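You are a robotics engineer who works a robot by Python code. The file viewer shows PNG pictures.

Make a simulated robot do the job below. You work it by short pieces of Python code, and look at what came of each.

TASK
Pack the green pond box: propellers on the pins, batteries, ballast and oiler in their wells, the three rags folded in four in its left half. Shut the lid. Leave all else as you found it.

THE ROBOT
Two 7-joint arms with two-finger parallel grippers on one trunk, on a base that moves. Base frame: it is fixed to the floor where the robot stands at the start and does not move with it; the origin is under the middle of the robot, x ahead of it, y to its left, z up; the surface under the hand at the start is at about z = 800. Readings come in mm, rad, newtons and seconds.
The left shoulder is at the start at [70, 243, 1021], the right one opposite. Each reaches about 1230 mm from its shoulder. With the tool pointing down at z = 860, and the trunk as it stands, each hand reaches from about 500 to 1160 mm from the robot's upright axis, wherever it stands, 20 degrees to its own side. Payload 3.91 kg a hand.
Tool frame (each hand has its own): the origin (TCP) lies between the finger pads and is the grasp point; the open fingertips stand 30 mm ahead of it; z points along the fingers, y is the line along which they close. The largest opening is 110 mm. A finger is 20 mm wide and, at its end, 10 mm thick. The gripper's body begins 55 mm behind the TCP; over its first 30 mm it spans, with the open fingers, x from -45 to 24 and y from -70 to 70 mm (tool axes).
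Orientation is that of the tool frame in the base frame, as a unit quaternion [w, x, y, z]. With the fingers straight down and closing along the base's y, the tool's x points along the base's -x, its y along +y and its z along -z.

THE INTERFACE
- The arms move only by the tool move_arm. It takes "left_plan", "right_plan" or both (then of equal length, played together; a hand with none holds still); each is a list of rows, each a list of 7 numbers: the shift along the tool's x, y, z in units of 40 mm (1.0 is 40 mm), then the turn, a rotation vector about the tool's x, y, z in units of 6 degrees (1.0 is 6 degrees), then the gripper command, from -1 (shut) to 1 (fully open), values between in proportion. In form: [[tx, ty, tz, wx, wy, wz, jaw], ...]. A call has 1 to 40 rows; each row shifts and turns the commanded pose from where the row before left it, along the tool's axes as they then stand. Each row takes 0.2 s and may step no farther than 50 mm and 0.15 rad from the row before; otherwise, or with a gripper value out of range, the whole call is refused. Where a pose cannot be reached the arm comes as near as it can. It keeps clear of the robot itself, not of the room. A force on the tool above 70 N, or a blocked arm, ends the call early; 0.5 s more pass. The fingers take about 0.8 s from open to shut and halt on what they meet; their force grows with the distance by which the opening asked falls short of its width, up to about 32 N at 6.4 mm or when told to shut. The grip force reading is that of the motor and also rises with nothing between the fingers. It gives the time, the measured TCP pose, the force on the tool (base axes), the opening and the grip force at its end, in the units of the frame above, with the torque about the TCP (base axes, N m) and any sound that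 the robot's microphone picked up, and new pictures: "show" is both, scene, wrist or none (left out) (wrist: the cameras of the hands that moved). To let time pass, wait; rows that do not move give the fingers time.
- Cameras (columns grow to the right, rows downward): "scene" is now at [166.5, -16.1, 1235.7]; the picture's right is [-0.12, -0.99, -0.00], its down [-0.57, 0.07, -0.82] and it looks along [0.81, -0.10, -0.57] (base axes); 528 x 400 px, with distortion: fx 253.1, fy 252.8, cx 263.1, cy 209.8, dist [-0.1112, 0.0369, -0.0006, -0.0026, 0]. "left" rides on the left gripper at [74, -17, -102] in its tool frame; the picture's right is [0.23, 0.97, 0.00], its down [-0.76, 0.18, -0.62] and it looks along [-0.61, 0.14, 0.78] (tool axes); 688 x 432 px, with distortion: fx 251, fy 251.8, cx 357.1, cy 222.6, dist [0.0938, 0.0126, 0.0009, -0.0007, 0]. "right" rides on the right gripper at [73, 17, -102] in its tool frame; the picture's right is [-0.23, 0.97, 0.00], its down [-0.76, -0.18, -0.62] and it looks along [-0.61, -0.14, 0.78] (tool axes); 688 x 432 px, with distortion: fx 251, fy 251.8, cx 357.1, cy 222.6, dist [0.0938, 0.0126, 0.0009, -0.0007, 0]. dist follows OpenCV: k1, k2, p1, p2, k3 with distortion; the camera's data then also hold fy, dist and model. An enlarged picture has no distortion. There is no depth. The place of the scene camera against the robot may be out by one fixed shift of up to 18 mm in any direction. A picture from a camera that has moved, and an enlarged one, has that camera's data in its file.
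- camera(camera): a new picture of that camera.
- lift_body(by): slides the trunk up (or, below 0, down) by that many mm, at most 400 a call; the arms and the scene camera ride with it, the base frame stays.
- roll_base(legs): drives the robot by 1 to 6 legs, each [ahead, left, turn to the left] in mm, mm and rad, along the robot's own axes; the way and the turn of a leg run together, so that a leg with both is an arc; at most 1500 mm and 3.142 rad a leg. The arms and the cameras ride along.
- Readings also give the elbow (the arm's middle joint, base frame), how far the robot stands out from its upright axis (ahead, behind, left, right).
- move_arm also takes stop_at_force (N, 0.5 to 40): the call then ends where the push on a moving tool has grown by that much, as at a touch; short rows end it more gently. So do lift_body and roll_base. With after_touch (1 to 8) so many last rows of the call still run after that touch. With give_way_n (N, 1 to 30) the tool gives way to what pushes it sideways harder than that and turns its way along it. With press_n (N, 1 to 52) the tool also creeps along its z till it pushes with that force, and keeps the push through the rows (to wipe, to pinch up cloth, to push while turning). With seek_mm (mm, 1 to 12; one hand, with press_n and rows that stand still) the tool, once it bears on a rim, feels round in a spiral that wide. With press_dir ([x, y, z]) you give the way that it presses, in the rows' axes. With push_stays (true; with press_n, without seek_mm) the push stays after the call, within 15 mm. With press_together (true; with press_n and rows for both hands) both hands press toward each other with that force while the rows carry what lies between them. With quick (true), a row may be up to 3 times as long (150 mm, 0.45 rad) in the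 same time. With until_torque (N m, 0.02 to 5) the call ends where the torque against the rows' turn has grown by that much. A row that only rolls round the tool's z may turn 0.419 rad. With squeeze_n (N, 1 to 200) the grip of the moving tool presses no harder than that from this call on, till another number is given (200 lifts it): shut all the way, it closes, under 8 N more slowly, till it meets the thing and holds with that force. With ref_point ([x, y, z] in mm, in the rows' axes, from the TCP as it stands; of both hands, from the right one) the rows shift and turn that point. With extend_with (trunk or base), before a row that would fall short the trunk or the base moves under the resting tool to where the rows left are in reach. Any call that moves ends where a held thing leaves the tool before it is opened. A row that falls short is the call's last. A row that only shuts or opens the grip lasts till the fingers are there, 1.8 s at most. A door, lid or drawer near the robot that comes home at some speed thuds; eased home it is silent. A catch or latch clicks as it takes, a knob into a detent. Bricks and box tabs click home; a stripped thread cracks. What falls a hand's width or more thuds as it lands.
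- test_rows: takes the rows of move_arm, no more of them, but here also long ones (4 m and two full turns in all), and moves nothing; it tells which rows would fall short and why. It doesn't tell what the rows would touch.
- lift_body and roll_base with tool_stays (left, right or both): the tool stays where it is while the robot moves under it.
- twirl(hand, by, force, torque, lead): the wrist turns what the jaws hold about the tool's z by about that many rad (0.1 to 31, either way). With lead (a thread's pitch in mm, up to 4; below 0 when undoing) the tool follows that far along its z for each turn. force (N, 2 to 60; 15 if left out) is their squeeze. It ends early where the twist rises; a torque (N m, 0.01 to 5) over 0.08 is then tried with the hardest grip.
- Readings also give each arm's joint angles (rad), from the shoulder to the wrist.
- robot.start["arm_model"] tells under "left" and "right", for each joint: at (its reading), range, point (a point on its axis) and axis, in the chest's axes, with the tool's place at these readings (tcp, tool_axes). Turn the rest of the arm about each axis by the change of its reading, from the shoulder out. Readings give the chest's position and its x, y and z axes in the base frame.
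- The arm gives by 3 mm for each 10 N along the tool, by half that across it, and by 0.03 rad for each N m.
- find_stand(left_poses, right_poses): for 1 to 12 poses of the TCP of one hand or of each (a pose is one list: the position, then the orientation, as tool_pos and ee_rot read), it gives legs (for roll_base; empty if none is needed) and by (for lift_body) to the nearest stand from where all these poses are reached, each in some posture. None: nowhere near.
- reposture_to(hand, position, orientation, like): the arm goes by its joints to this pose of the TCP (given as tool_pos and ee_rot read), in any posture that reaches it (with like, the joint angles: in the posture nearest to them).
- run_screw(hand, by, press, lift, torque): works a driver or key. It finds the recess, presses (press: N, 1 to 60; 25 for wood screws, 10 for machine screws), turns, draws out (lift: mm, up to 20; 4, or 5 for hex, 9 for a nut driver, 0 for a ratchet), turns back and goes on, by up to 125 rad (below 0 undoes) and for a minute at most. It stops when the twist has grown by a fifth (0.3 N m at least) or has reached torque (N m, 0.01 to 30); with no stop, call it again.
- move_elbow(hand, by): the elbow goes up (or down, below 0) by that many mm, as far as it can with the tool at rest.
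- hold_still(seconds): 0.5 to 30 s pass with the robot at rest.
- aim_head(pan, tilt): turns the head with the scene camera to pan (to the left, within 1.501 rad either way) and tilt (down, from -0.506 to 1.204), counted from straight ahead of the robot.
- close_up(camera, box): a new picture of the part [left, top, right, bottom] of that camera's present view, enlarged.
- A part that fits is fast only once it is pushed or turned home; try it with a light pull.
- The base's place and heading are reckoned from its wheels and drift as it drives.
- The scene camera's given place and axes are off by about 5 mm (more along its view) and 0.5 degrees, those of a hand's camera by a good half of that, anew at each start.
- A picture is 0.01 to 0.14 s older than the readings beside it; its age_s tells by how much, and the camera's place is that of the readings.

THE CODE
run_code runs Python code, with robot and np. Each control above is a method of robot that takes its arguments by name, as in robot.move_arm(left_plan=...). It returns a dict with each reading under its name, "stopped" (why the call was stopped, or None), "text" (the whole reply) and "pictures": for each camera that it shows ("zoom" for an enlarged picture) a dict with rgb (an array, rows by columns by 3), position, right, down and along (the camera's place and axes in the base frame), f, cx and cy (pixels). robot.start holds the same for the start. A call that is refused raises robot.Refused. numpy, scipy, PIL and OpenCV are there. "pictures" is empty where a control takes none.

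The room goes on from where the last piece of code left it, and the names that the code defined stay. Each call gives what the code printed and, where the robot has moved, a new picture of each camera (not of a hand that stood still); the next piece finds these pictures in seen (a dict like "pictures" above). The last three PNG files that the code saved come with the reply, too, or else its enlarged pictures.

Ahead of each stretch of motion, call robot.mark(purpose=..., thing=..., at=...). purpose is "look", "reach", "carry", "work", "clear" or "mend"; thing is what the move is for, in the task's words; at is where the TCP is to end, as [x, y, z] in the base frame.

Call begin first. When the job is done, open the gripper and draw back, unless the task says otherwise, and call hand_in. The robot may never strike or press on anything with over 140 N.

Request:
begin()

```text
The code runs in /workdir/runs/start0.
clock: 0.0
left_tool_pos: [844.3, 118.1, 1208.1]
left_ee_rot: [-0.001, 0.0, 1.0, 0.0]
left_ft_force: [0.0, 0.0, 0.0]
left_torque: [0.0, 0.0, 0.0]
left_opening: 110.0
left_grasp_force: 0.1
left_joint angles: [2.222, 0.473, -1.878, 1.339, -1.023, 1.71, -2.325]
left_elbow: [473.0, 458.0, 1314.0]
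right_tool_pos: [683.2, -473.6, 1176.1]
right_ee_rot: [-0.001, 0.0, 1.0, 0.0]
right_ft_force: [0.0, 0.0, 0.0]
right_torque: [0.0, 0.0, 0.0]
right_opening: 110.0
right_grasp_force: 0.0
right_joint angles: [2.571, 1.065, -2.201, 1.726, -1.103, 1.778, -2.58]
right_elbow: [244.0, -701.0, 1252.0]
trunk travel left (down, up): [-466.0, 474.0]
robot x, y, heading: [0.4, -0.3, -0.001]
stands out: [900.0, 270.0, 550.0, 800.0]
chest position: [9.2, -2.4, 1020.8]
chest axes: [[1.0, 0.0001, -0.009], [0.0, 1.0, 0.0024], [0.009, -0.0024, 1.0]]
head pan, tilt: [-0.124, 0.6]
at 0 s; pictures: scene, right, left
```

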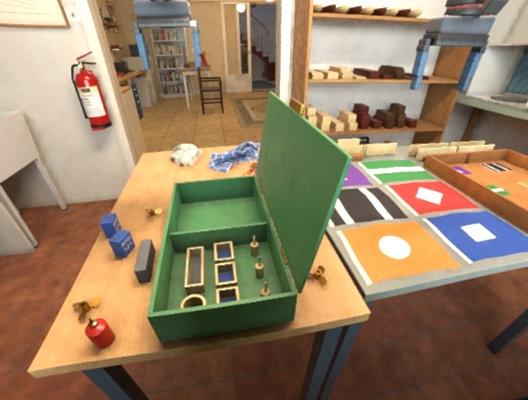

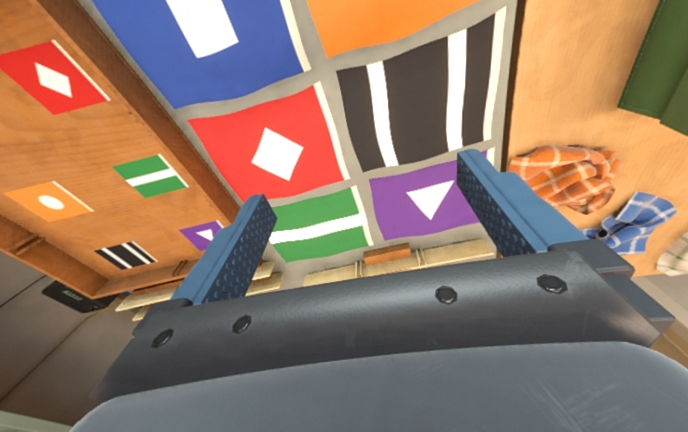

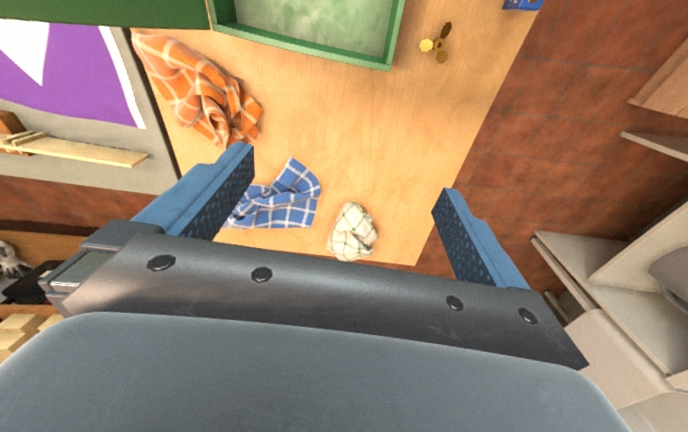

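```python
import numpy as np, cv2, json
from PIL import Image
print(robot.start.keys())
for k,v in robot.start['pictures'].items():
    print(k, {kk:(vv if kk!='rgb' else vv.shape) for kk,vv in v.items()})
print(robot.start['arm_model'])
r=robot.close_up(camera='scene', box=[60,190,240,360])
Image.fromarray(r['pictures']['zoom']['rgb']).save('a.png')
print({kk:(vv if kk!='rgb' else vv.shape) for kk,vv in r['pictures']['zoom'].items()})
r=robot.close_up(camera='scene', box=[170,220,350,350])
Image.fromarray(r['pictures']['zoom']['rgb']).save('b.png')
r=robot.close_up(camera='scene', box=[130,110,330,230])
Image.fromarray(r['pictures']['zoom']['rgb']).save('c.png')
```

```text
dict_keys(['stopped', 'text', 'clock', 'left_tool_pos', 'left_ee_rot', 'left_ft_force', 'left_torque', 'left_opening', 'left_grasp_force', 'left_joint angles', 'left_elbow', 'right_tool_pos', 'right_ee_rot', 'right_ft_force', 'right_torque', 'right_opening', 'right_grasp_force', 'right_joint angles', 'right_elbow', 'trunk travel left (down, up)', 'robot x, y, heading', 'stands out', 'chest position', 'chest axes', 'head pan, tilt', 'pictures', 'arm_model'])
scene {'position': array([ 166.5,  -16.1, 1235.7]), 'right': array([-0.1238, -0.9923, -0.0013]), 'down': array([-0.5679,  0.0719, -0.82  ]), 'along': array([ 0.8137, -0.1008, -0.5724]), 'f': 253.1, 'cx': 263.1, 'cy': 209.8, 'fy': 252.8, 'dist': array([-0.1112,  0.0369, -0.0006, -0.0026,  0.    ]), 'model': 'radial', 'age_s': 0.024, 'rgb': (400, 528, 3)}
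right {'position': array([ 610.1, -456.2, 1280. ]), 'right': array([ 2.270e-01,  9.739e-01, -2.000e-04]), 'down': array([ 0.7632, -0.1777,  0.6213]), 'along': array([ 0.605 , -0.1412, -0.7836]), 'f': 251.0, 'cx': 357.1, 'cy': 222.6, 'fy': 251.8, 'dist': array([ 0.0938,  0.0126,  0.0009, -0.0007,  0.    ]), 'model': 'radial', 'age_s': 0.039, 'rgb': (432, 688, 3)}
left {'position': array([ 770.7,   99.4, 1310.5]), 'right': array([-2.283e-01,  9.736e-01, -1.000e-04]), 'down': array([0.7622, 0.1788, 0.6221]), 'along': array([ 0.6057,  0.142 , -0.7829]), 'f': 251.0, 'cx': 357.1, 'cy': 222.6, 'fy': 251.8, 'dist': array([ 0.0938,  0.0126,  0.0009, -0.0007,  0.    ]), 'model': 'radial', 'age_s': 0.043, 'rgb': (432, 688, 3)}
{'left': {'at': [2.22146, 0.47333, -1.8778, 1.33884, -1.02224, 1.71042, -2.3253], 'range': [[-1.15192, 2.96706], [-0.40143, 2.56563], [-2.56563, 2.56563], [0.03491, 2.51327], [-2.86234, 2.86234], [-2.00713, 2.00713], [-3.00197, 3.00197]], 'point': [[60.8, 158.3, 0.9], [60.8, 245.0, 0.7], [174.9, 319.1, 89.0], [460.8, 460.7, 296.2], [589.7, 369.4, 340.2], [819.2, 124.8, 392.4], [820.1, 124.5, 337.4]], 'axis': [[0.0, -1.0, 0.0024], [-0.6129, 0.0019, 0.7902], [-0.7033, -0.4572, -0.5444], [0.4753, 0.267, -0.8383], [-0.6761, 0.7205, -0.1538], [0.7282, 0.6853, 0.0091], [-0.0168, 0.0045, 0.9998]], 'slides': [False, False, False, False, False, False, False], 'tcp': [822.4, 123.9, 202.4], 'tool_axes': [[-0.9999, -0.0005, -0.0168], [-0.0004, 1.0, -0.0045], [0.0168, -0.0045, -0.9998]]}, 'right': {'at': [2.57087, 1.06535, -2.20034, 1.72561, -1.1027, 1.77867, -2.57907], 'range': [[-1.15192, 2.96706], [-0.40143, 2.56563], [-2.56563, 2.56563], [0.03491, 2.51327], [-2.86234, 2.86234], [-2.00713, 2.00713], [-3.00197, 3.00197]], 'point': [[60.8, -153.4, 1.7], [60.8, -240.0, 1.9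], [102.6, -381.8, 68.7], [232.7, -698.1, 235.2], [378.9, -644.5, 286.6], [658.9, -467.3, 360.3], [659.8, -467.5, 305.3]], 'axis': [[0.0, -1.0, 0.0024], [0.8464, -0.0013, -0.5326], [0.2579, -0.874, 0.4119], [-0.4098, 0.2872, 0.8658], [0.8247, 0.5222, 0.2171], [-0.5327, 0.8462, -0.0116], [0.0156, -0.0039, -0.9999]], 'slides': [False, False, False, False, False, False, False], 'tcp': [661.9, -468.0, 170.3], 'tool_axes': [[-0.9999, 0.0006, -0.0156], [0.0007, 1.0, -0.0039], [0.0156, -0.0039, -0.9999]]}}
{'position': array([ 166.5,  -16.1, 1235.7]), 'right': array([-0.1238, -0.9923, -0.0013]), 'down': array([-0.5679,  0.0719, -0.82  ]), 'along': array([ 0.8137, -0.1008, -0.5724]), 'f': 549.5, 'cx': 526.6, 'cy': 45.4, 'age_s': 0.024, 'rgb': (399, 528, 3)}
at 0 s; pictures: a.png, b.png, c.png
```

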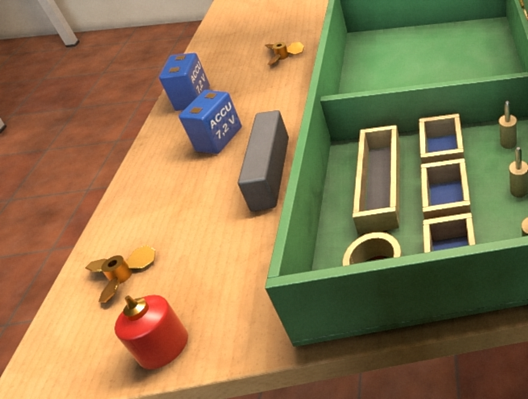

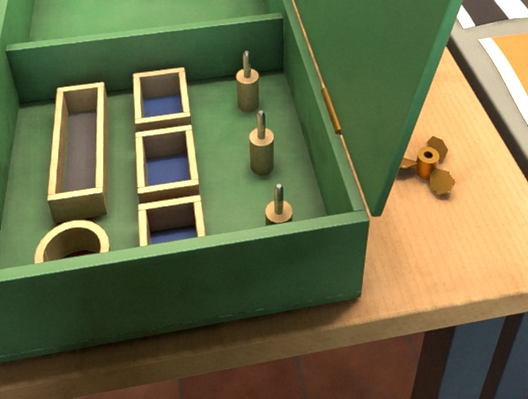

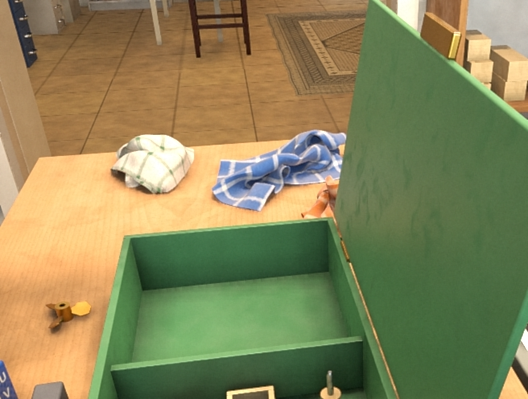

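```python
from scipy.spatial.transform import Rotation as Rot
np.set_printoptions(precision=1, suppress=True)
def Kof(p): return np.array([[p['f'],0,p['cx']],[0,p.get('fy',p['f']),p['cy']],[0,0,1.]])
def Dof(p): return np.array(p['dist'],float) if 'dist' in p and p['dist'] is not None else np.zeros(5)
def Rof(p): return np.array([p['right'],p['down'],p['along']],float).T
def ray(p,u,v):
    pt=cv2.undistortPointsIter(np.array([[[u,v]]],float),Kof(p),Dof(p),None,None,(3,100,1e-9))[0,0]
    d=Rof(p)@np.array([pt[0],pt[1],1.]); return np.array(p['position'],float), d/np.linalg.norm(d)
def hit(p,u,v,z):
    o,d=ray(p,u,v); return o+d*(z-o[2])/d[2]
def proj(p,P):
    P=np.atleast_2d(np.array(P,float)); q=(P-p['position'])@Rof(p)
    uv,_=cv2.projectPoints(q,np.zeros(3),np.zeros(3),Kof(p),Dof(p)); return uv[:,0,:]
def tri(*obs):
    A=np.zeros((3,3));b=np.zeros(3);L=[]
    for p,u,v in obs:
        o,d=ray(p,u,v);M=np.eye(3)-np.outer(d,d);A+=M;b+=M@o;L.append((o,M))
    X=np.linalg.solve(A,b); return X,[round(float(np.linalg.norm(M@(X-o))),1) for o,M in L]
def ortho(p,x0,x1,y0,y1,z,s=2.0,grid=50):
    # top view: up = +x, left = +y
    H=int((x1-x0)*s);W=int((y1-y0)*s)
    xs=x1-(np.arange(H)+.5)/s; ys=y1-(np.arange(W)+.5)/s
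    X,Y=np.meshgrid(xs,ys,indexing='ij'); P=np.stack([X,Y,np.full_like(X,z)],-1).reshape(-1,3)
    q=(P-p['position'])@Rof(p); ok=q[:,2]>1
    a=q[:,0]/np.maximum(q[:,2],1);b=q[:,1]/np.maximum(q[:,2],1);r2=a*a+b*b;k=Dof(p)
    f=1+k[0]*r2+k[1]*r2*r2; ad=a*f+2*k[2]*a*b+k[3]*(r2+2*a*a); bd=b*f+k[2]*(r2+2*b*b)+2*k[3]*a*b
    K=Kof(p);u=K[0,0]*ad+K[0,2];v=K[1,1]*bd+K[1,2];u[~ok|(r2>4)]=-10
    im=cv2.remap(np.ascontiguousarray(p['rgb']),u.reshape(H,W).astype(np.float32),v.reshape(H,W).astype(np.float32),cv2.INTER_CUBIC)
    if grid:
        ov=im.copy()
        for x in range(int(np.ceil(x0/grid)*grid),int(x1)+1,grid):
            r_=int((x1-x)*s);cv2.line(ov,(0,r_),(W,r_),(0,255,255),1)
        for y in range(int(np.ceil(y0/grid)*grid),int(y1)+1,grid):
            c=int((y1-y)*s);cv2.line(ov,(c,0),(c,H),(0,255,255),1)
        im=cv2.addWeighted(ov,.35,im,.65,0)
        for x in range(int(np.ceil(x0/grid)*grid),int(x1)+1,grid):
            cv2.putText(im,str(x),(2,int((x1-x)*s)-2),0,.4,(255,255,255),1)
        for y in range(int(np.ceil(y0/grid)*grid),int(y1)+1,grid):
            cv2.putText(im,str(y),(int((y1-y)*s)+2,12),0,.4,(255,255,255),1)
    return im
def save(im,n): Image.fromarray(im).save(n)
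def zoom(cam,box):
    return robot.close_up(camera=cam,box=list(box))['pictures']['zoom']
S0=robot.start['pictures']
# far-left propeller, box corner, rag corners from two cameras
print(tri((S0['scene'],153,211),(S0['left'],440,44)))
print(tri((S0['scene'],175,182),(S0['left'],391,67)))
print(tri((S0['scene'],257,175),(S0['left'],212,27)))
save(ortho(S0['scene'],300,1250,-400,500,800,1.0),'a.png')
save(ortho(S0['left'],600,1300,-350,450,800,1.2),'b.png')
save(ortho(S0['right'],500,1300,-700,200,800,1.0),'c.png')
```

```text
(array([779.7, 227.2, 828.2]), [3.4, 3.4])
(array([814.3, 155.4, 897.4]), [2.1, 2.1])
(array([832.7, -77.1, 892. ]), [4.0, 4.0])
at 0 s; pictures: a.png, b.png, c.png
```

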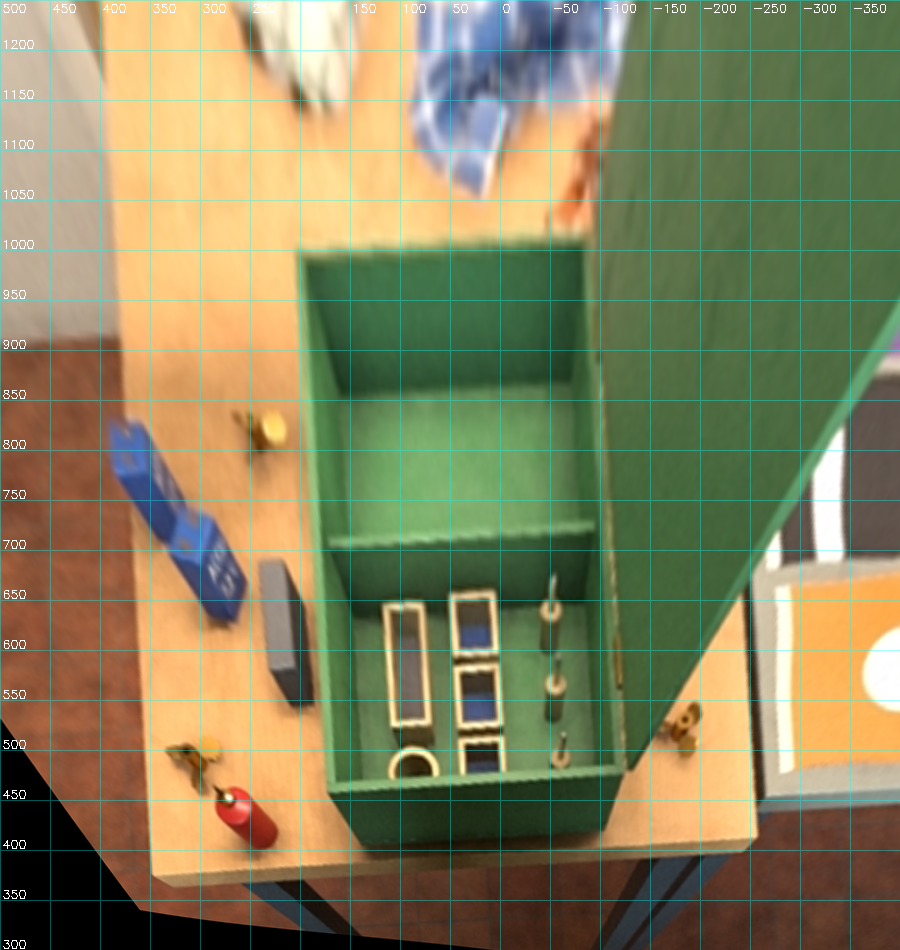

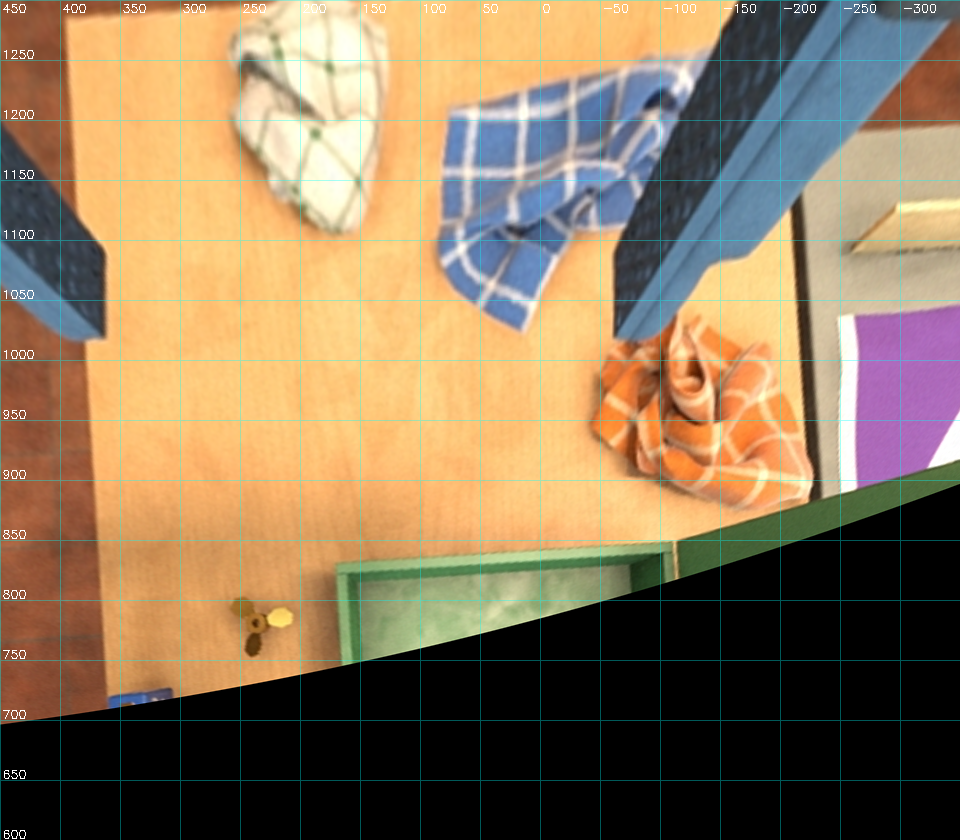

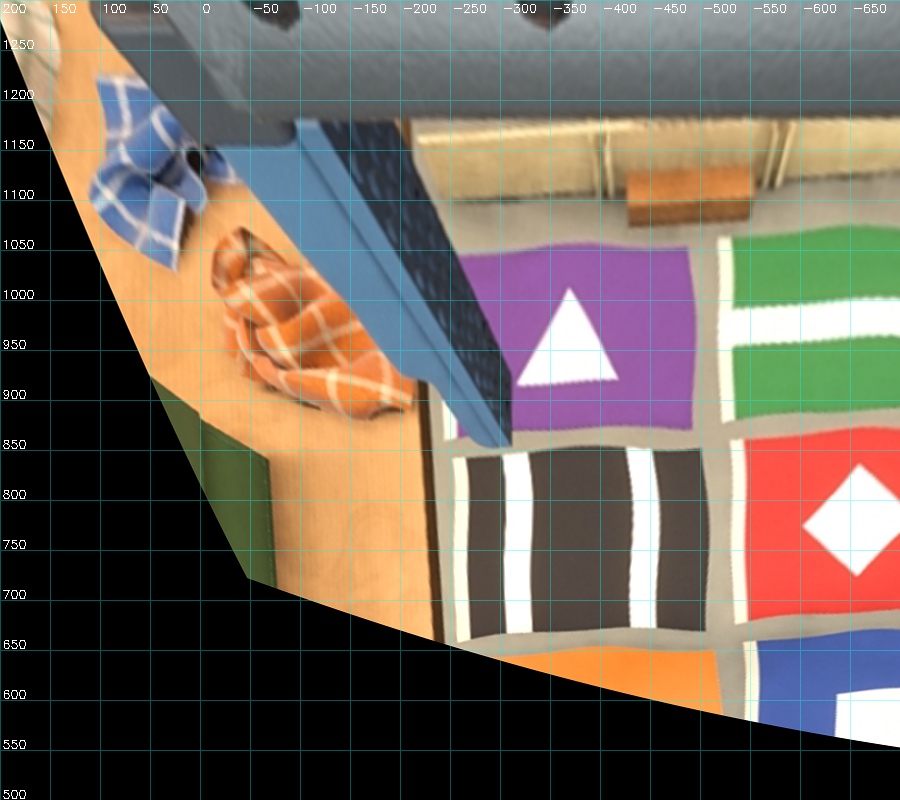

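```python
Z={}
Z['s1']=zoom('scene',[60,285,148,352]); Z['s2']=zoom('scene',[90,200,178,290]); Z['s3']=zoom('scene',[175,230,285,315])
Z['s4']=zoom('scene',[270,240,358,307]); Z['s5']=zoom('scene',[160,130,270,210])
Z['l1']=zoom('left',[370,0,560,120]); Z['l2']=zoom('left',[120,10,290,160]); Z['l3']=zoom('left',[210,140,400,280])
Z['r1']=zoom('right',[490,100,688,280])
def up(p,k=2): return cv2.resize(p['rgb'],None,fx=k,fy=k,interpolation=cv2.INTER_CUBIC)
save(up(Z['s1']),'a.png');save(up(Z['s2']),'b.png');save(up(Z['s3']),'c.png')
for k in Z: print(k,Z[k]['rgb'].shape,Z[k]['f'])
```

```text
s1 (399, 528, 3) 1321.5
s2 (399, 528, 3) 1063.6
s3 (399, 528, 3) 1144.1
s4 (399, 528, 3) 1434.5
s5 (399, 528, 3) 1185.8
l1 (433, 688, 3) 969.8
l2 (433, 688, 3) 772.6
l3 (433, 688, 3) 787.1
r1 (433, 688, 3) 630.6
at 0 s; pictures: a.png, b.png, c.png
```

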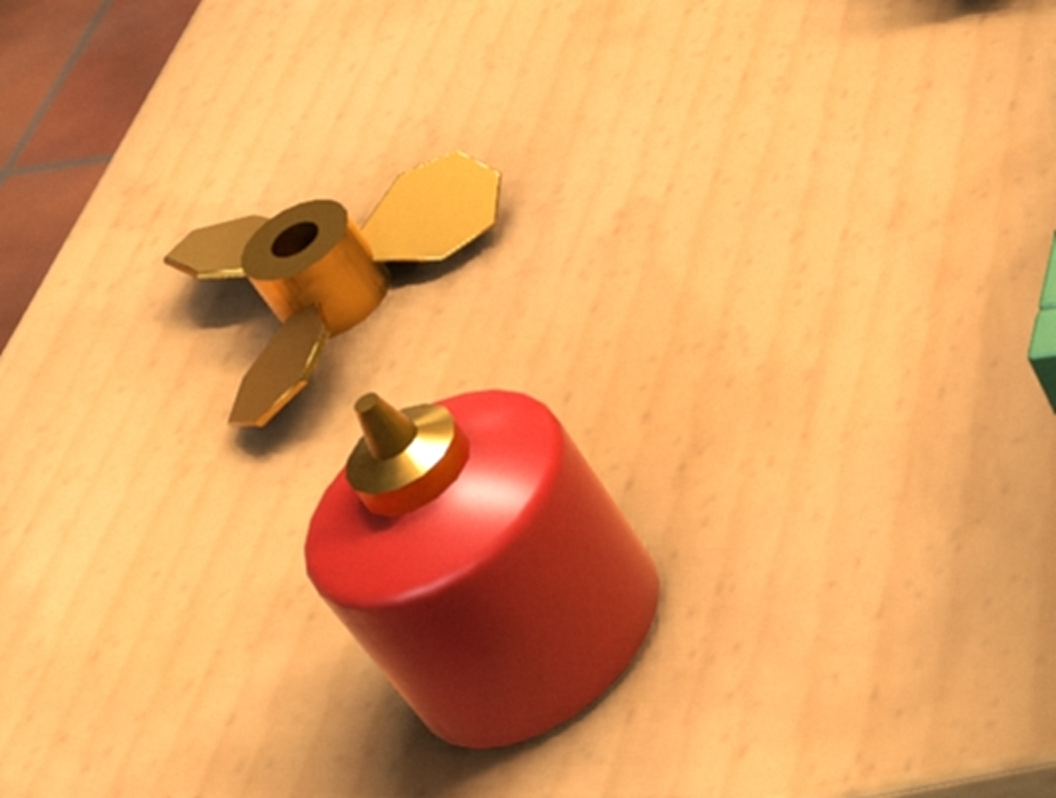

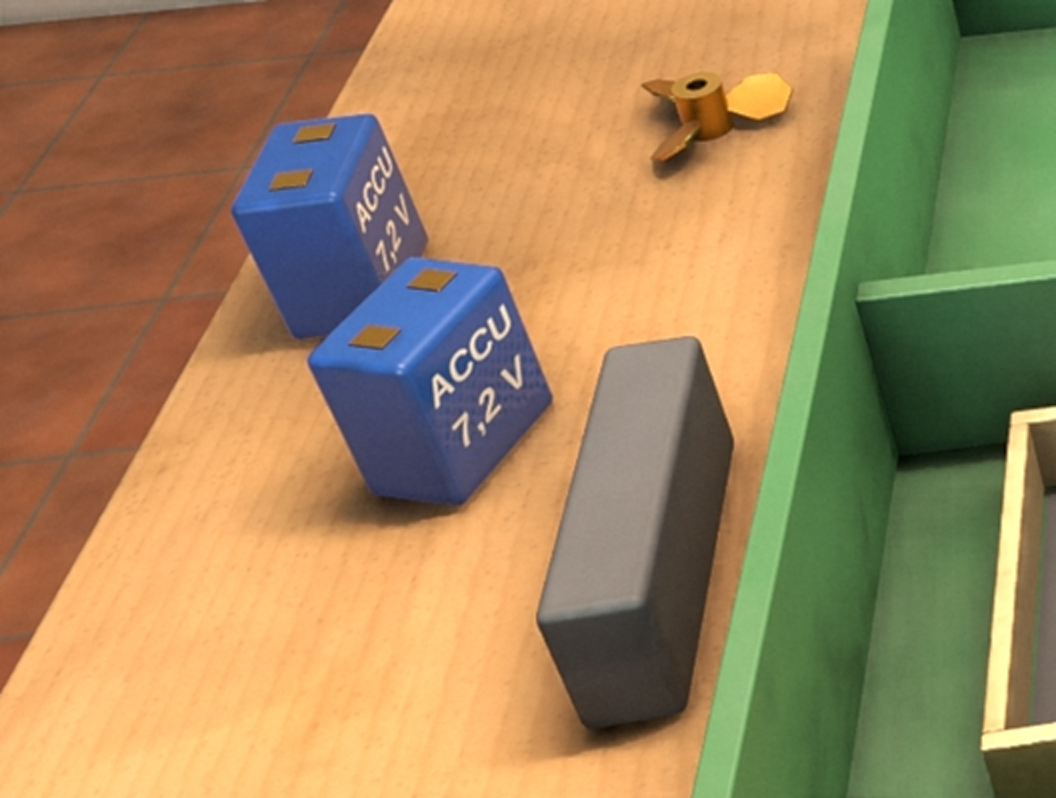

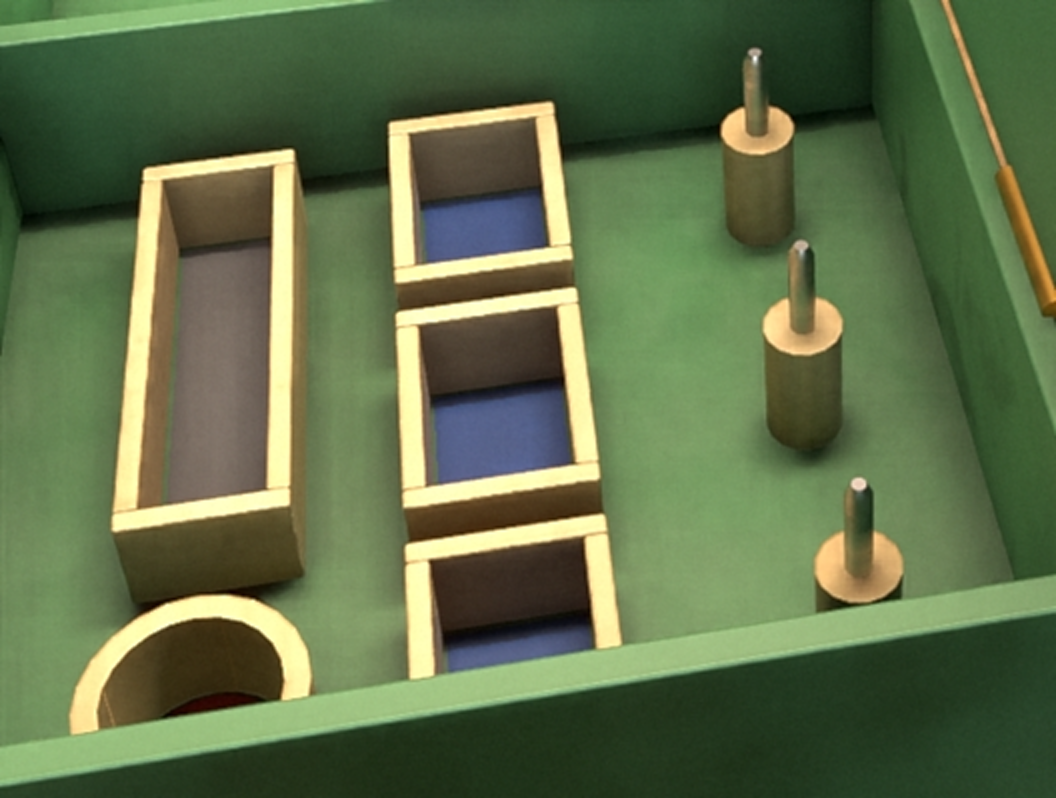

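```python
save(up(Z['l1']),'a.png');save(up(Z['l2']),'b.png');save(up(Z['l3']),'c.png')
```

```text
at 0 s; pictures: a.png, b.png, c.png
```

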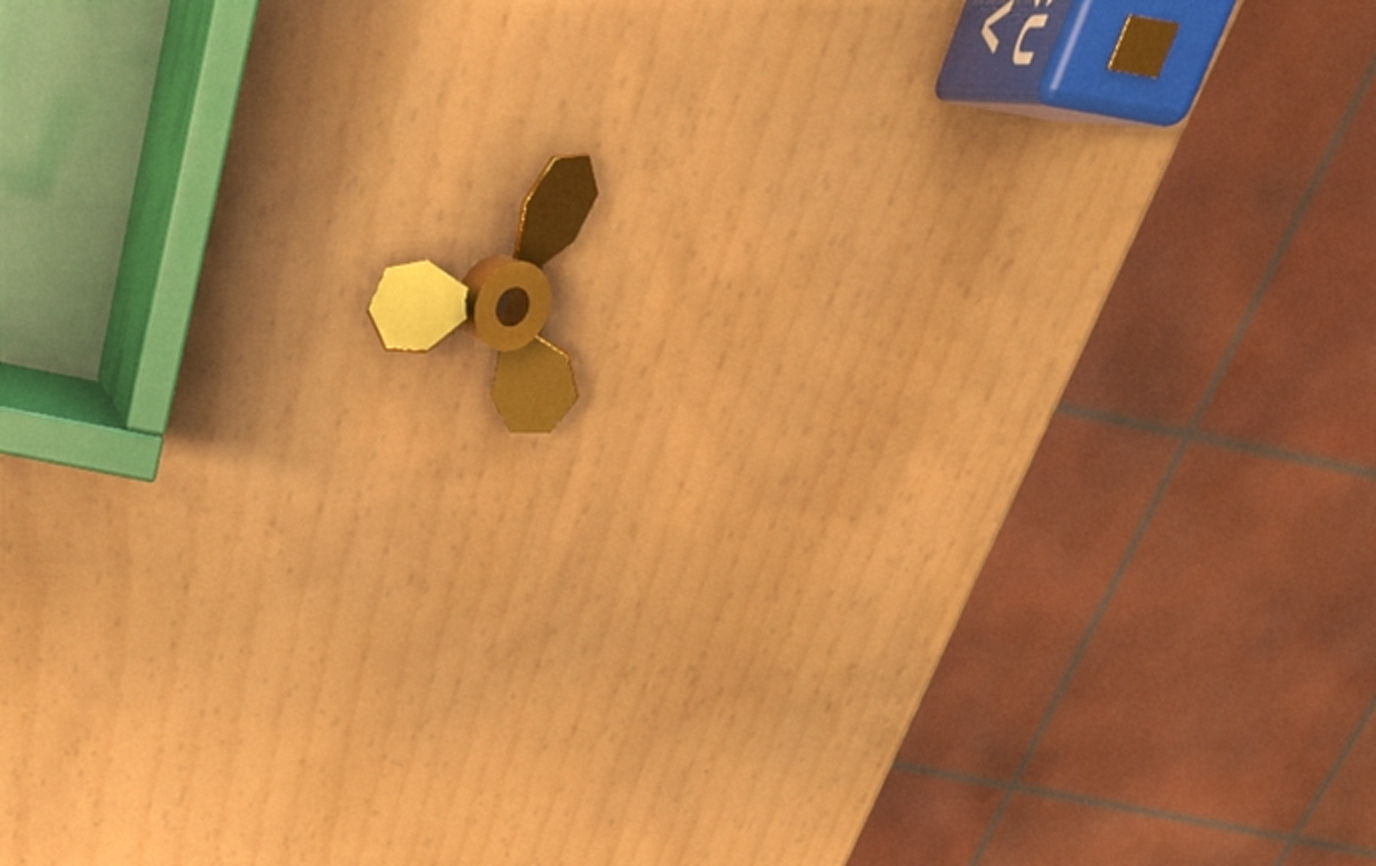

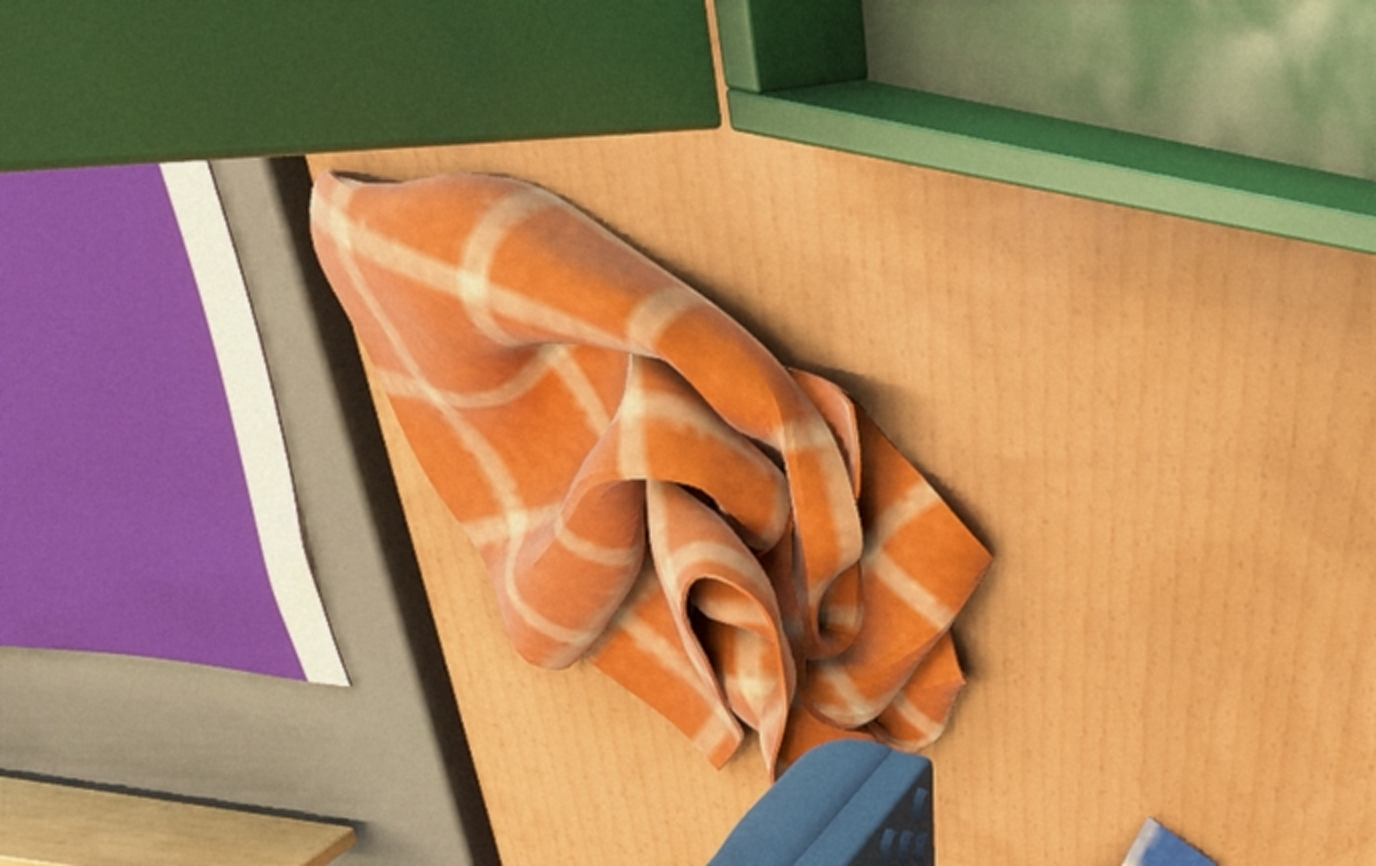

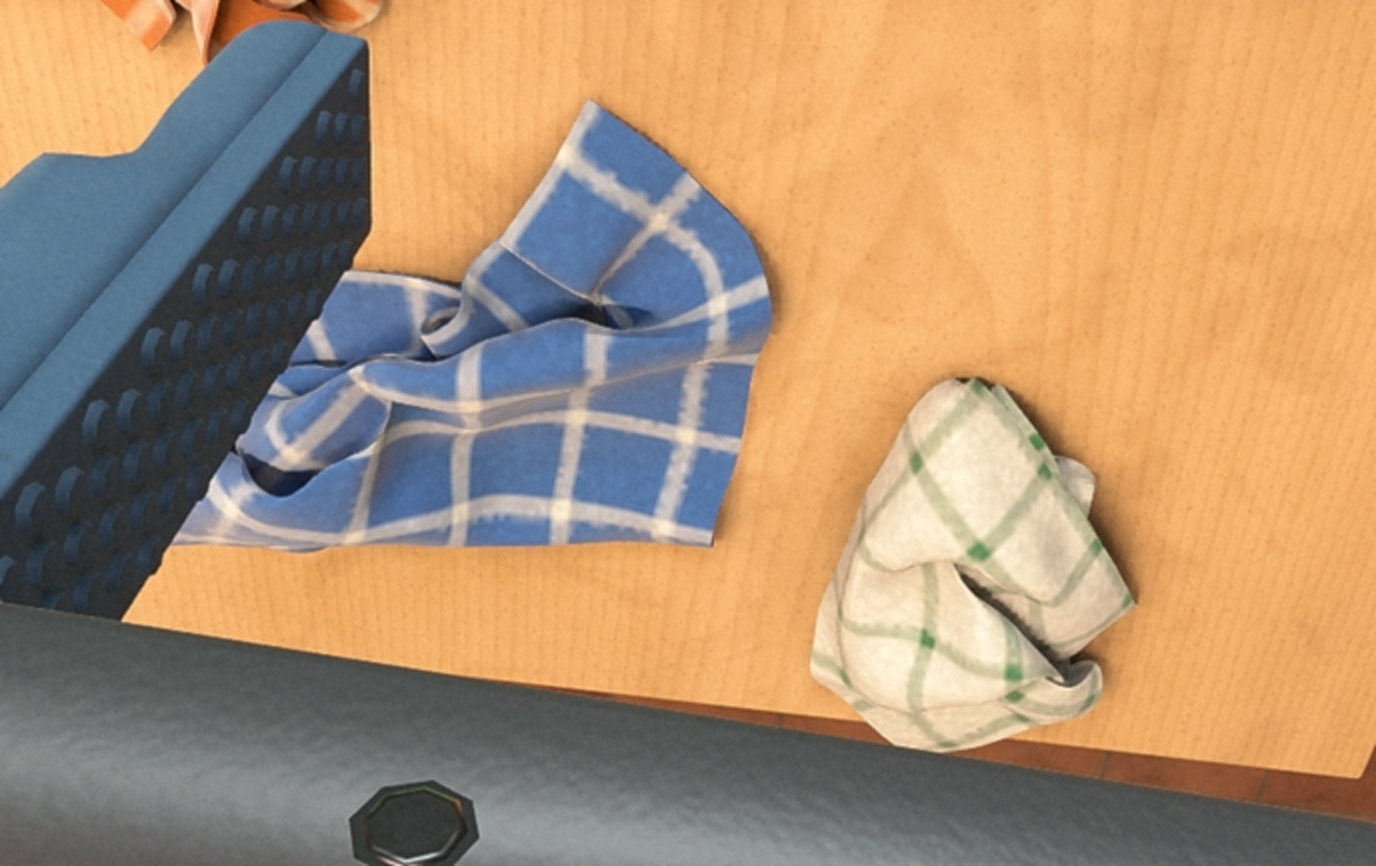

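```python
save(up(Z['r1']),'a.png');save(up(Z['s4']),'b.png');save(up(Z['s5']),'c.png')
```

```text
at 0 s; pictures: a.png, b.png, c.png
```

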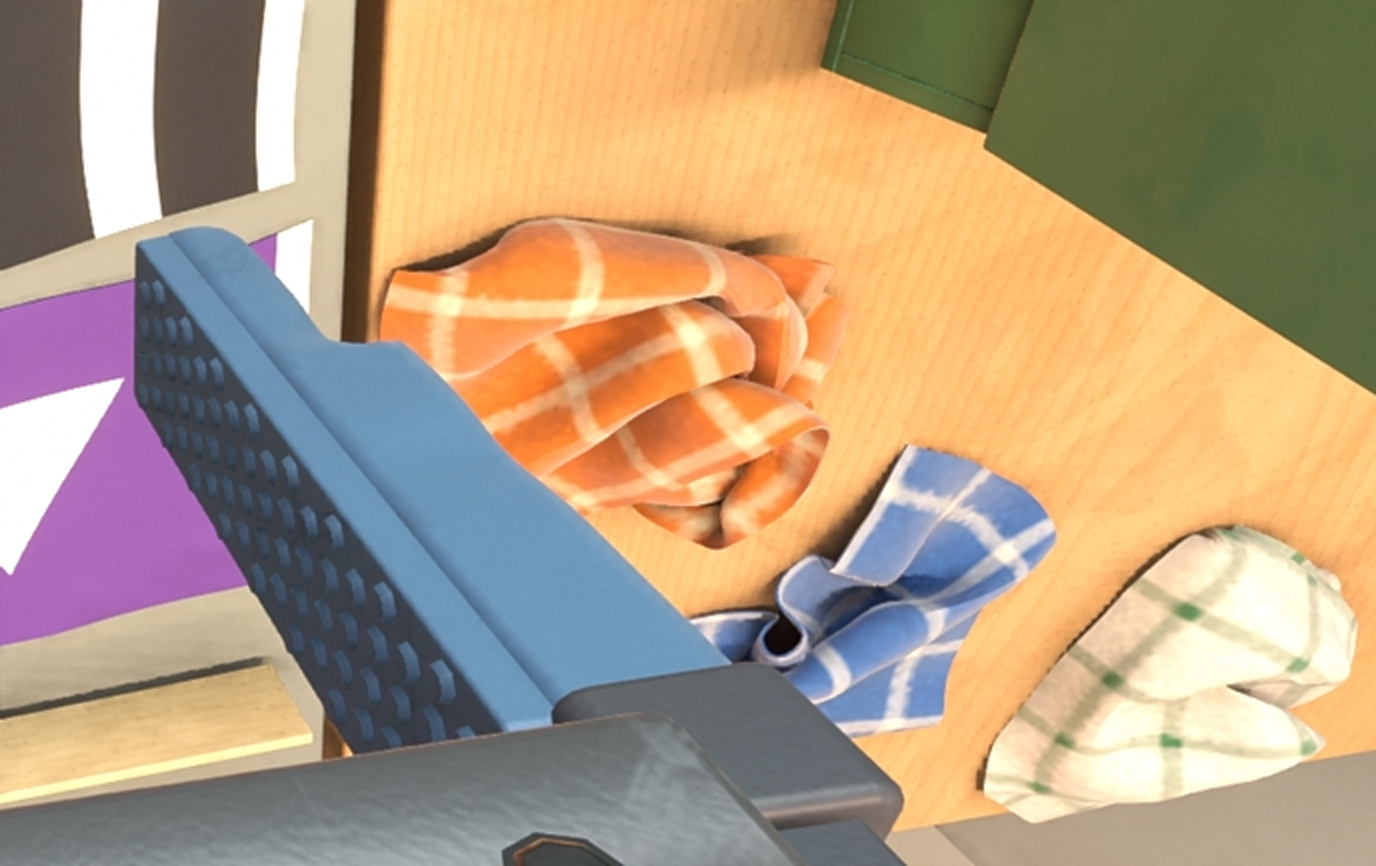

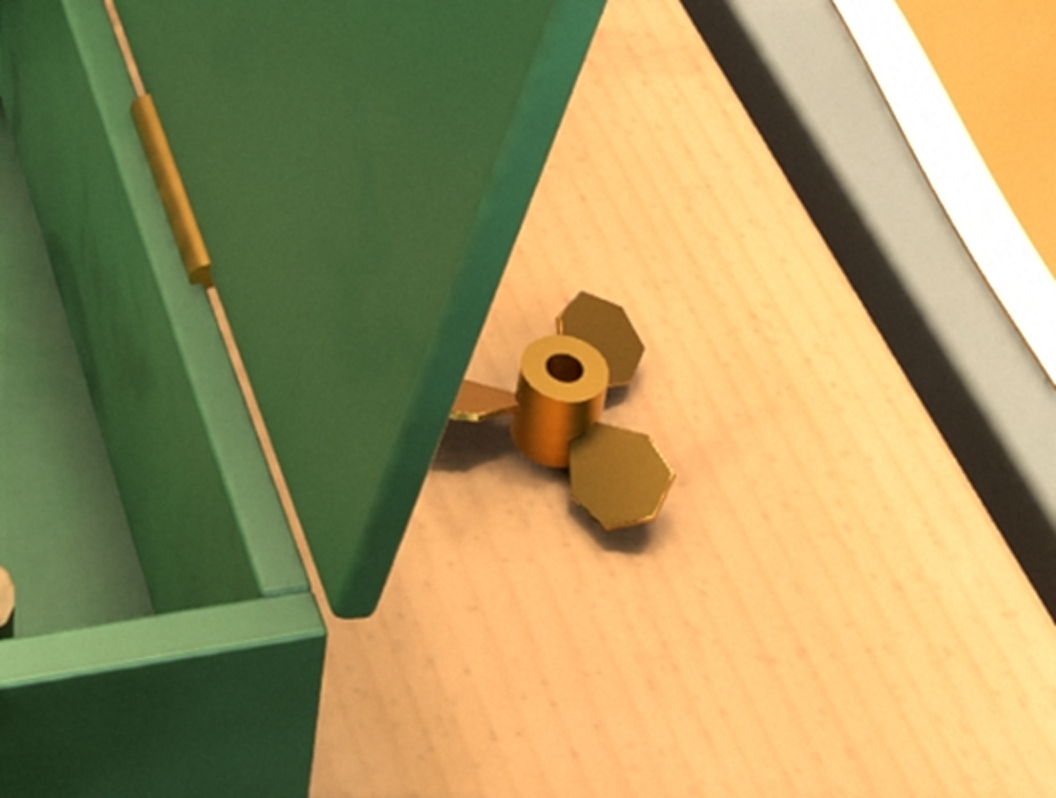

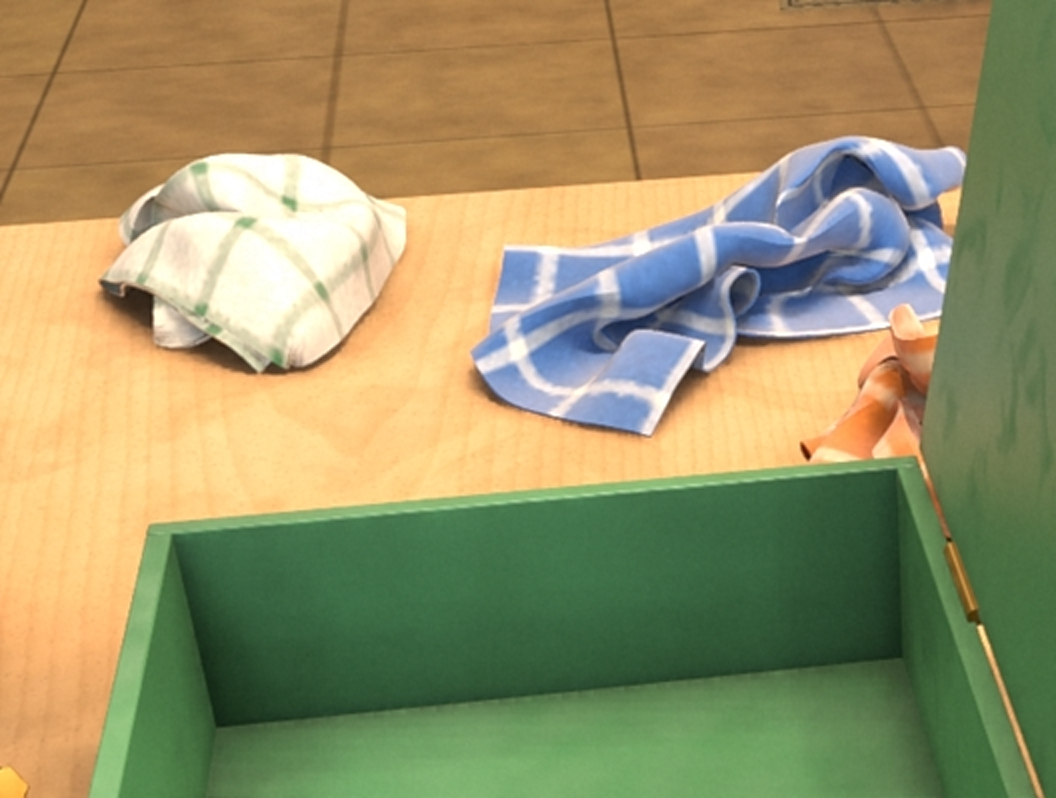

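```python
def o2(k,u,v): 
    p=Z[k] if isinstance(k,str) else k
    return (p,(u+.5)/2-.5,(v+.5)/2-.5)
print('A',tri(o2('l3',591,100),o2('r1',907,445)), tri(o2('l3',591,100),o2('s5',650,436)))
print('B',tri(o2('l3',713,546),o2('r1',943,724)), tri(o2('l3',713,546),o2('s5',504,246)))
print('C',tri(o2('l3',503,246),o2('r1',833,571)), tri(o2('l3',503,246),o2('s5',703,342)))
print('g1',tri(o2('l3',980,551),o2('r1',1298,665)))
print('g2',tri(o2('l3',916,463),o2('r1',1188,611)),tri(o2('l3',916,463),o2('s5',321,291)))
print('g3',tri(o2('l3',927,638),o2('r1',1171,741)),tri(o2('l3',927,638),o2('s5',289,203)))
print('FL',tri(o2('l1',155,481),o2('s5',148,526)))
print('FR',tri(o2('l2',731,129),o2('s5',914,457)))
print('prop',tri(o2('l1',512,307),o2('s2',697,85)))
print('bat',tri(o2('l1',1143,46),o2('s2',314,132)))
print('floor corner', tri(o2('l1',99,381),o2('s5',216,727)), tri(o2('l2',868,79),o2('s5',904,657)))
print('lidcorner', tri(o2('l2',721,126),o2('r1',985,147)))
```

```text
A (array([1019.7,   15. ,  808.8]), [1.5, 1.5]) (array([1015.5,   14.6,  815. ]), [1.9, 1.9])
B (array([1192.8,   78.7,  824.6]), [1.7, 1.7]) (array([1189.6,   77.3,  826.4]), [2.0, 2.0])
C (array([1073.1,   -8.4,  824.7]), [1.4, 1.4]) (array([1069.3,   -8.6,  829.3]), [1.8, 1.8])
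g1 (array([1142.9,  177.8,  859.1]), [2.0, 2.0])
g2 (array([1126.5,  149.2,  833.4]), [1.6, 1.6]) (array([1121.3,  147.6,  838.3]), [1.4, 1.4])
g3 (array([1206.5,  169.8,  842.8]), [2.4, 2.4]) (array([1199.4,  168.1,  847.5]), [1.4, 1.4])
FL (array([820.2, 158. , 892. ]), [0.6, 0.6])
FR (array([835.3, -73.9, 891.8]), [1.1, 1.1])
prop (array([780.5, 228.6, 832.3]), [0.3, 0.3])
bat (array([717.9, 313.6, 866.1]), [0.3, 0.3])
floor corner (array([813.2, 150. , 823.5]), [0.9, 0.9]) (array([827.2, -67.9, 823. ]), [1.7, 1.7])
lidcorner (array([837.5, -78.3, 884.7]), [1.4, 1.4])
at 0 s; pictures: none, as the robot has not moved
```

```python
Z['s6']=zoom('scene',[255,80,365,170]); Z['s7']=zoom('scene',[135,280,315,350])
save(up(Z['s6']),'a.png');save(up(Z['s7']),'b.png')
def h2(k,u,v,z): return hit(*o2(k,u,v),z)
for nm,uv in dict(NL=(147.5,316),NR=(298,292),FL=(175,182),FR=(257,175)).items(): print(nm,hit(S0['scene'],*uv,890))
for z in (864,868,872): print('pins',z,h2('s3',755,52,z),h2('s3',801,246,z),h2('s3',859,484,z))
for z in (845,850): print('posts',z,h2('s3',758,129,z),h2('s3',803,325,z),h2('s3',859,566,z))
print('postbase',h2('s3',760,222,821),h2('s3',805,420,821))
print('props',h2('s1',294,238,831),h2('s2',697,85,831),h2('s4',564,368,831))
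print('propbase',h2('s1',337,292,811),h2('s4',555,433,811))
```

```text
NL [398.5 132.8 890. ]
NR [ 416.1 -104.8  890. ]
FL [828.5 156.9 890. ]
FR [840.2 -81.4 890. ]
pins 864 [596.5 -49.  864. ] [529.4 -53.  864. ] [462.8 -57.2 864. ]
pins 868 [591.9 -48.7 868. ] [525.5 -52.6 868. ] [459.6 -56.7 868. ]
pins 872 [587.3 -48.3 872. ] [521.6 -52.2 872. ] [456.4 -56.3 872. ]
posts 845 [589.3 -48.7 845. ] [523.4 -52.5 845. ] [457.6 -56.6 845. ]
posts 850 [583.9 -48.2 850. ] [518.9 -52.1 850. ] [453.9 -56.  850. ]
postbase [581.  -47.9 821. ] [516.6 -52.  821. ]
props [474.4 289.2 831. ] [782.4 229.  831. ] [ 503.2 -173.5  831. ]
propbase [477.3 291.6 811. ] [ 504.9 -174.9  811. ]
at 0 s; pictures: a.png, b.png
```

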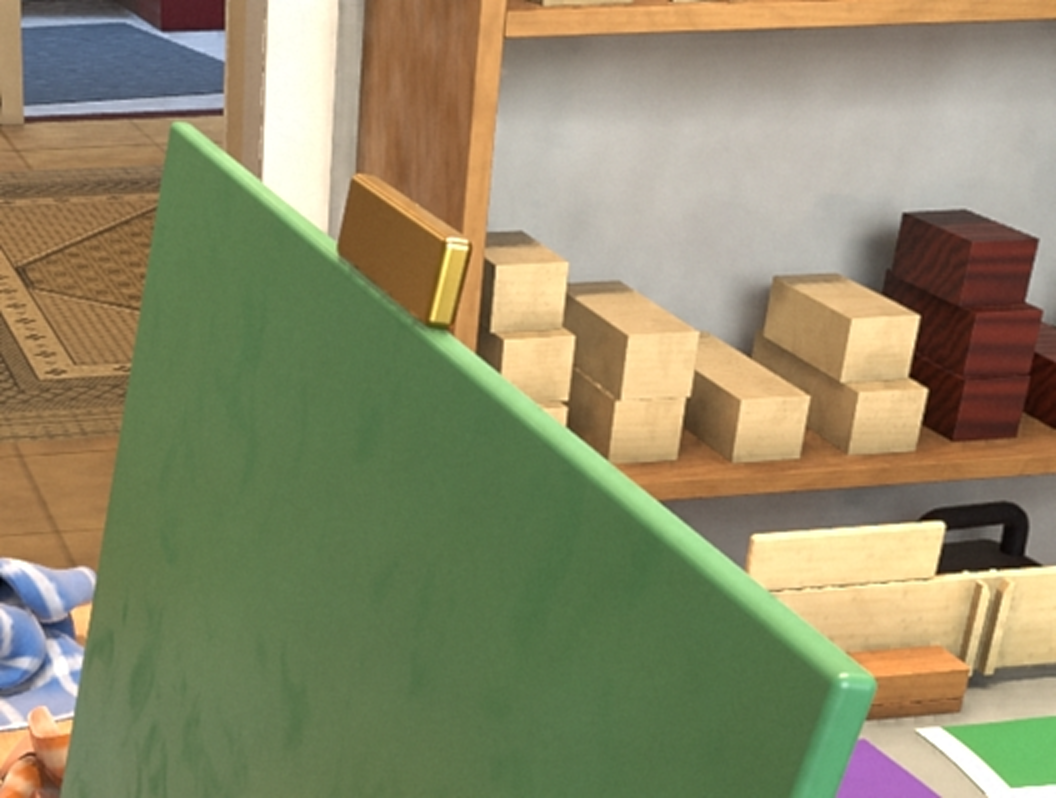

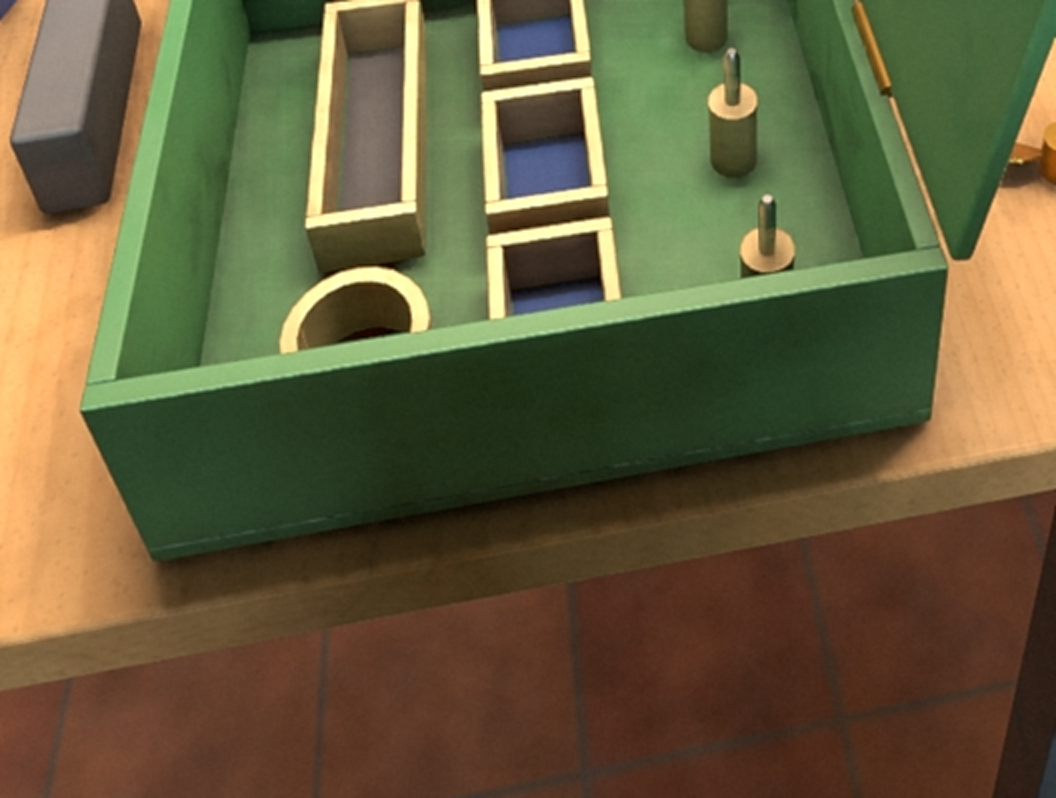

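```python
NL=h2('s7',81,411,890);NR=h2('s7',948,264,890);print(NL,NR,h2('s7',157,560,810),h2('s7',930,418,810))
FL=h2('s5',148,526,890);FR=h2('s5',914,457,890);print(FL,FR)
ax=np.array([.9981,.062,0]);ay=np.array([-.062,.9981,0])
def hitplane(p,u,v,P0,n):
    o,d=ray(p,u,v);return o+d*((P0-o)@n)/(d@n)
print('lid near top in/out',hitplane(*o2('s6',836,677),NR,ax),hitplane(*o2('s6',877,682),NR,ax))
print('lid far top',hitplane(*o2('s6',173,124),FR,ax))
print('lid near bottom',hitplane(*o2('s7',951,258),NR,ax),hitplane(*o2('s7',970,258),NR,ax))

def Rq(q): return Rot.from_quat([q[1],q[2],q[3],q[0]])
def qR(R): 
    q=R.as_quat(); return [float(q[3]),float(q[0]),float(q[1]),float(q[2])]
RD=Rot.from_matrix(np.array([[-1,0,0],[0,1,0],[0,0,-1.]]).T)
def ori(yaw=0,tilt=0,roll=0):
    # yaw about base z (deg); tilt about tool y (deg; >0: fingers swing toward tool +x, i.e. toward the camera side); roll about tool x
    return Rot.from_euler('z',yaw,degrees=True)*RD*Rot.from_euler('y',tilt,degrees=True)*Rot.from_euler('x',roll,degrees=True)
print(ori(-90).as_matrix().round(2), ori(0,-30).as_matrix().round(2))
print(robot.find_stand(left_poses=[[474,289,860]+qR(ori(0)),[455,-56,890]+qR(ori(-90)),[585,-48,890]+qR(ori(-90)),[420,250,860]+qR(ori(0)),[440,80,880]+qR(ori(0))]))
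```

```text
[396.7 133.1 890. ] [ 412.7 -102.8  890. ] [398.1 132.9 810. ] [ 413.5 -103.4  810. ]
[824.  158.3 890. ] [839.9 -75.3 890. ]
lid near top in/out [ 415.2 -142.8 1125.5] [ 415.5 -148.9 1124.4]
lid far top [ 842.4 -116.9 1123.3]
lid near bottom [ 412.7 -103.5  892.6] [ 413.1 -109.3  891.1]
[[-0.  1.  0.]
 [ 1.  0.  0.]
 [ 0.  0. -1.]] [[-0.9  0.   0.5]
 [ 0.   1.   0. ]
 [-0.5  0.  -0.9]]
{'stopped': None, 'text': 'legs: [[-75.0, 0.0, 0.0]]\nby: 0.0', 'legs': [[-75.0, 0.0, 0.0]], 'by': 0.0, 'pictures': {}}
at 0 s; pictures: scene
```

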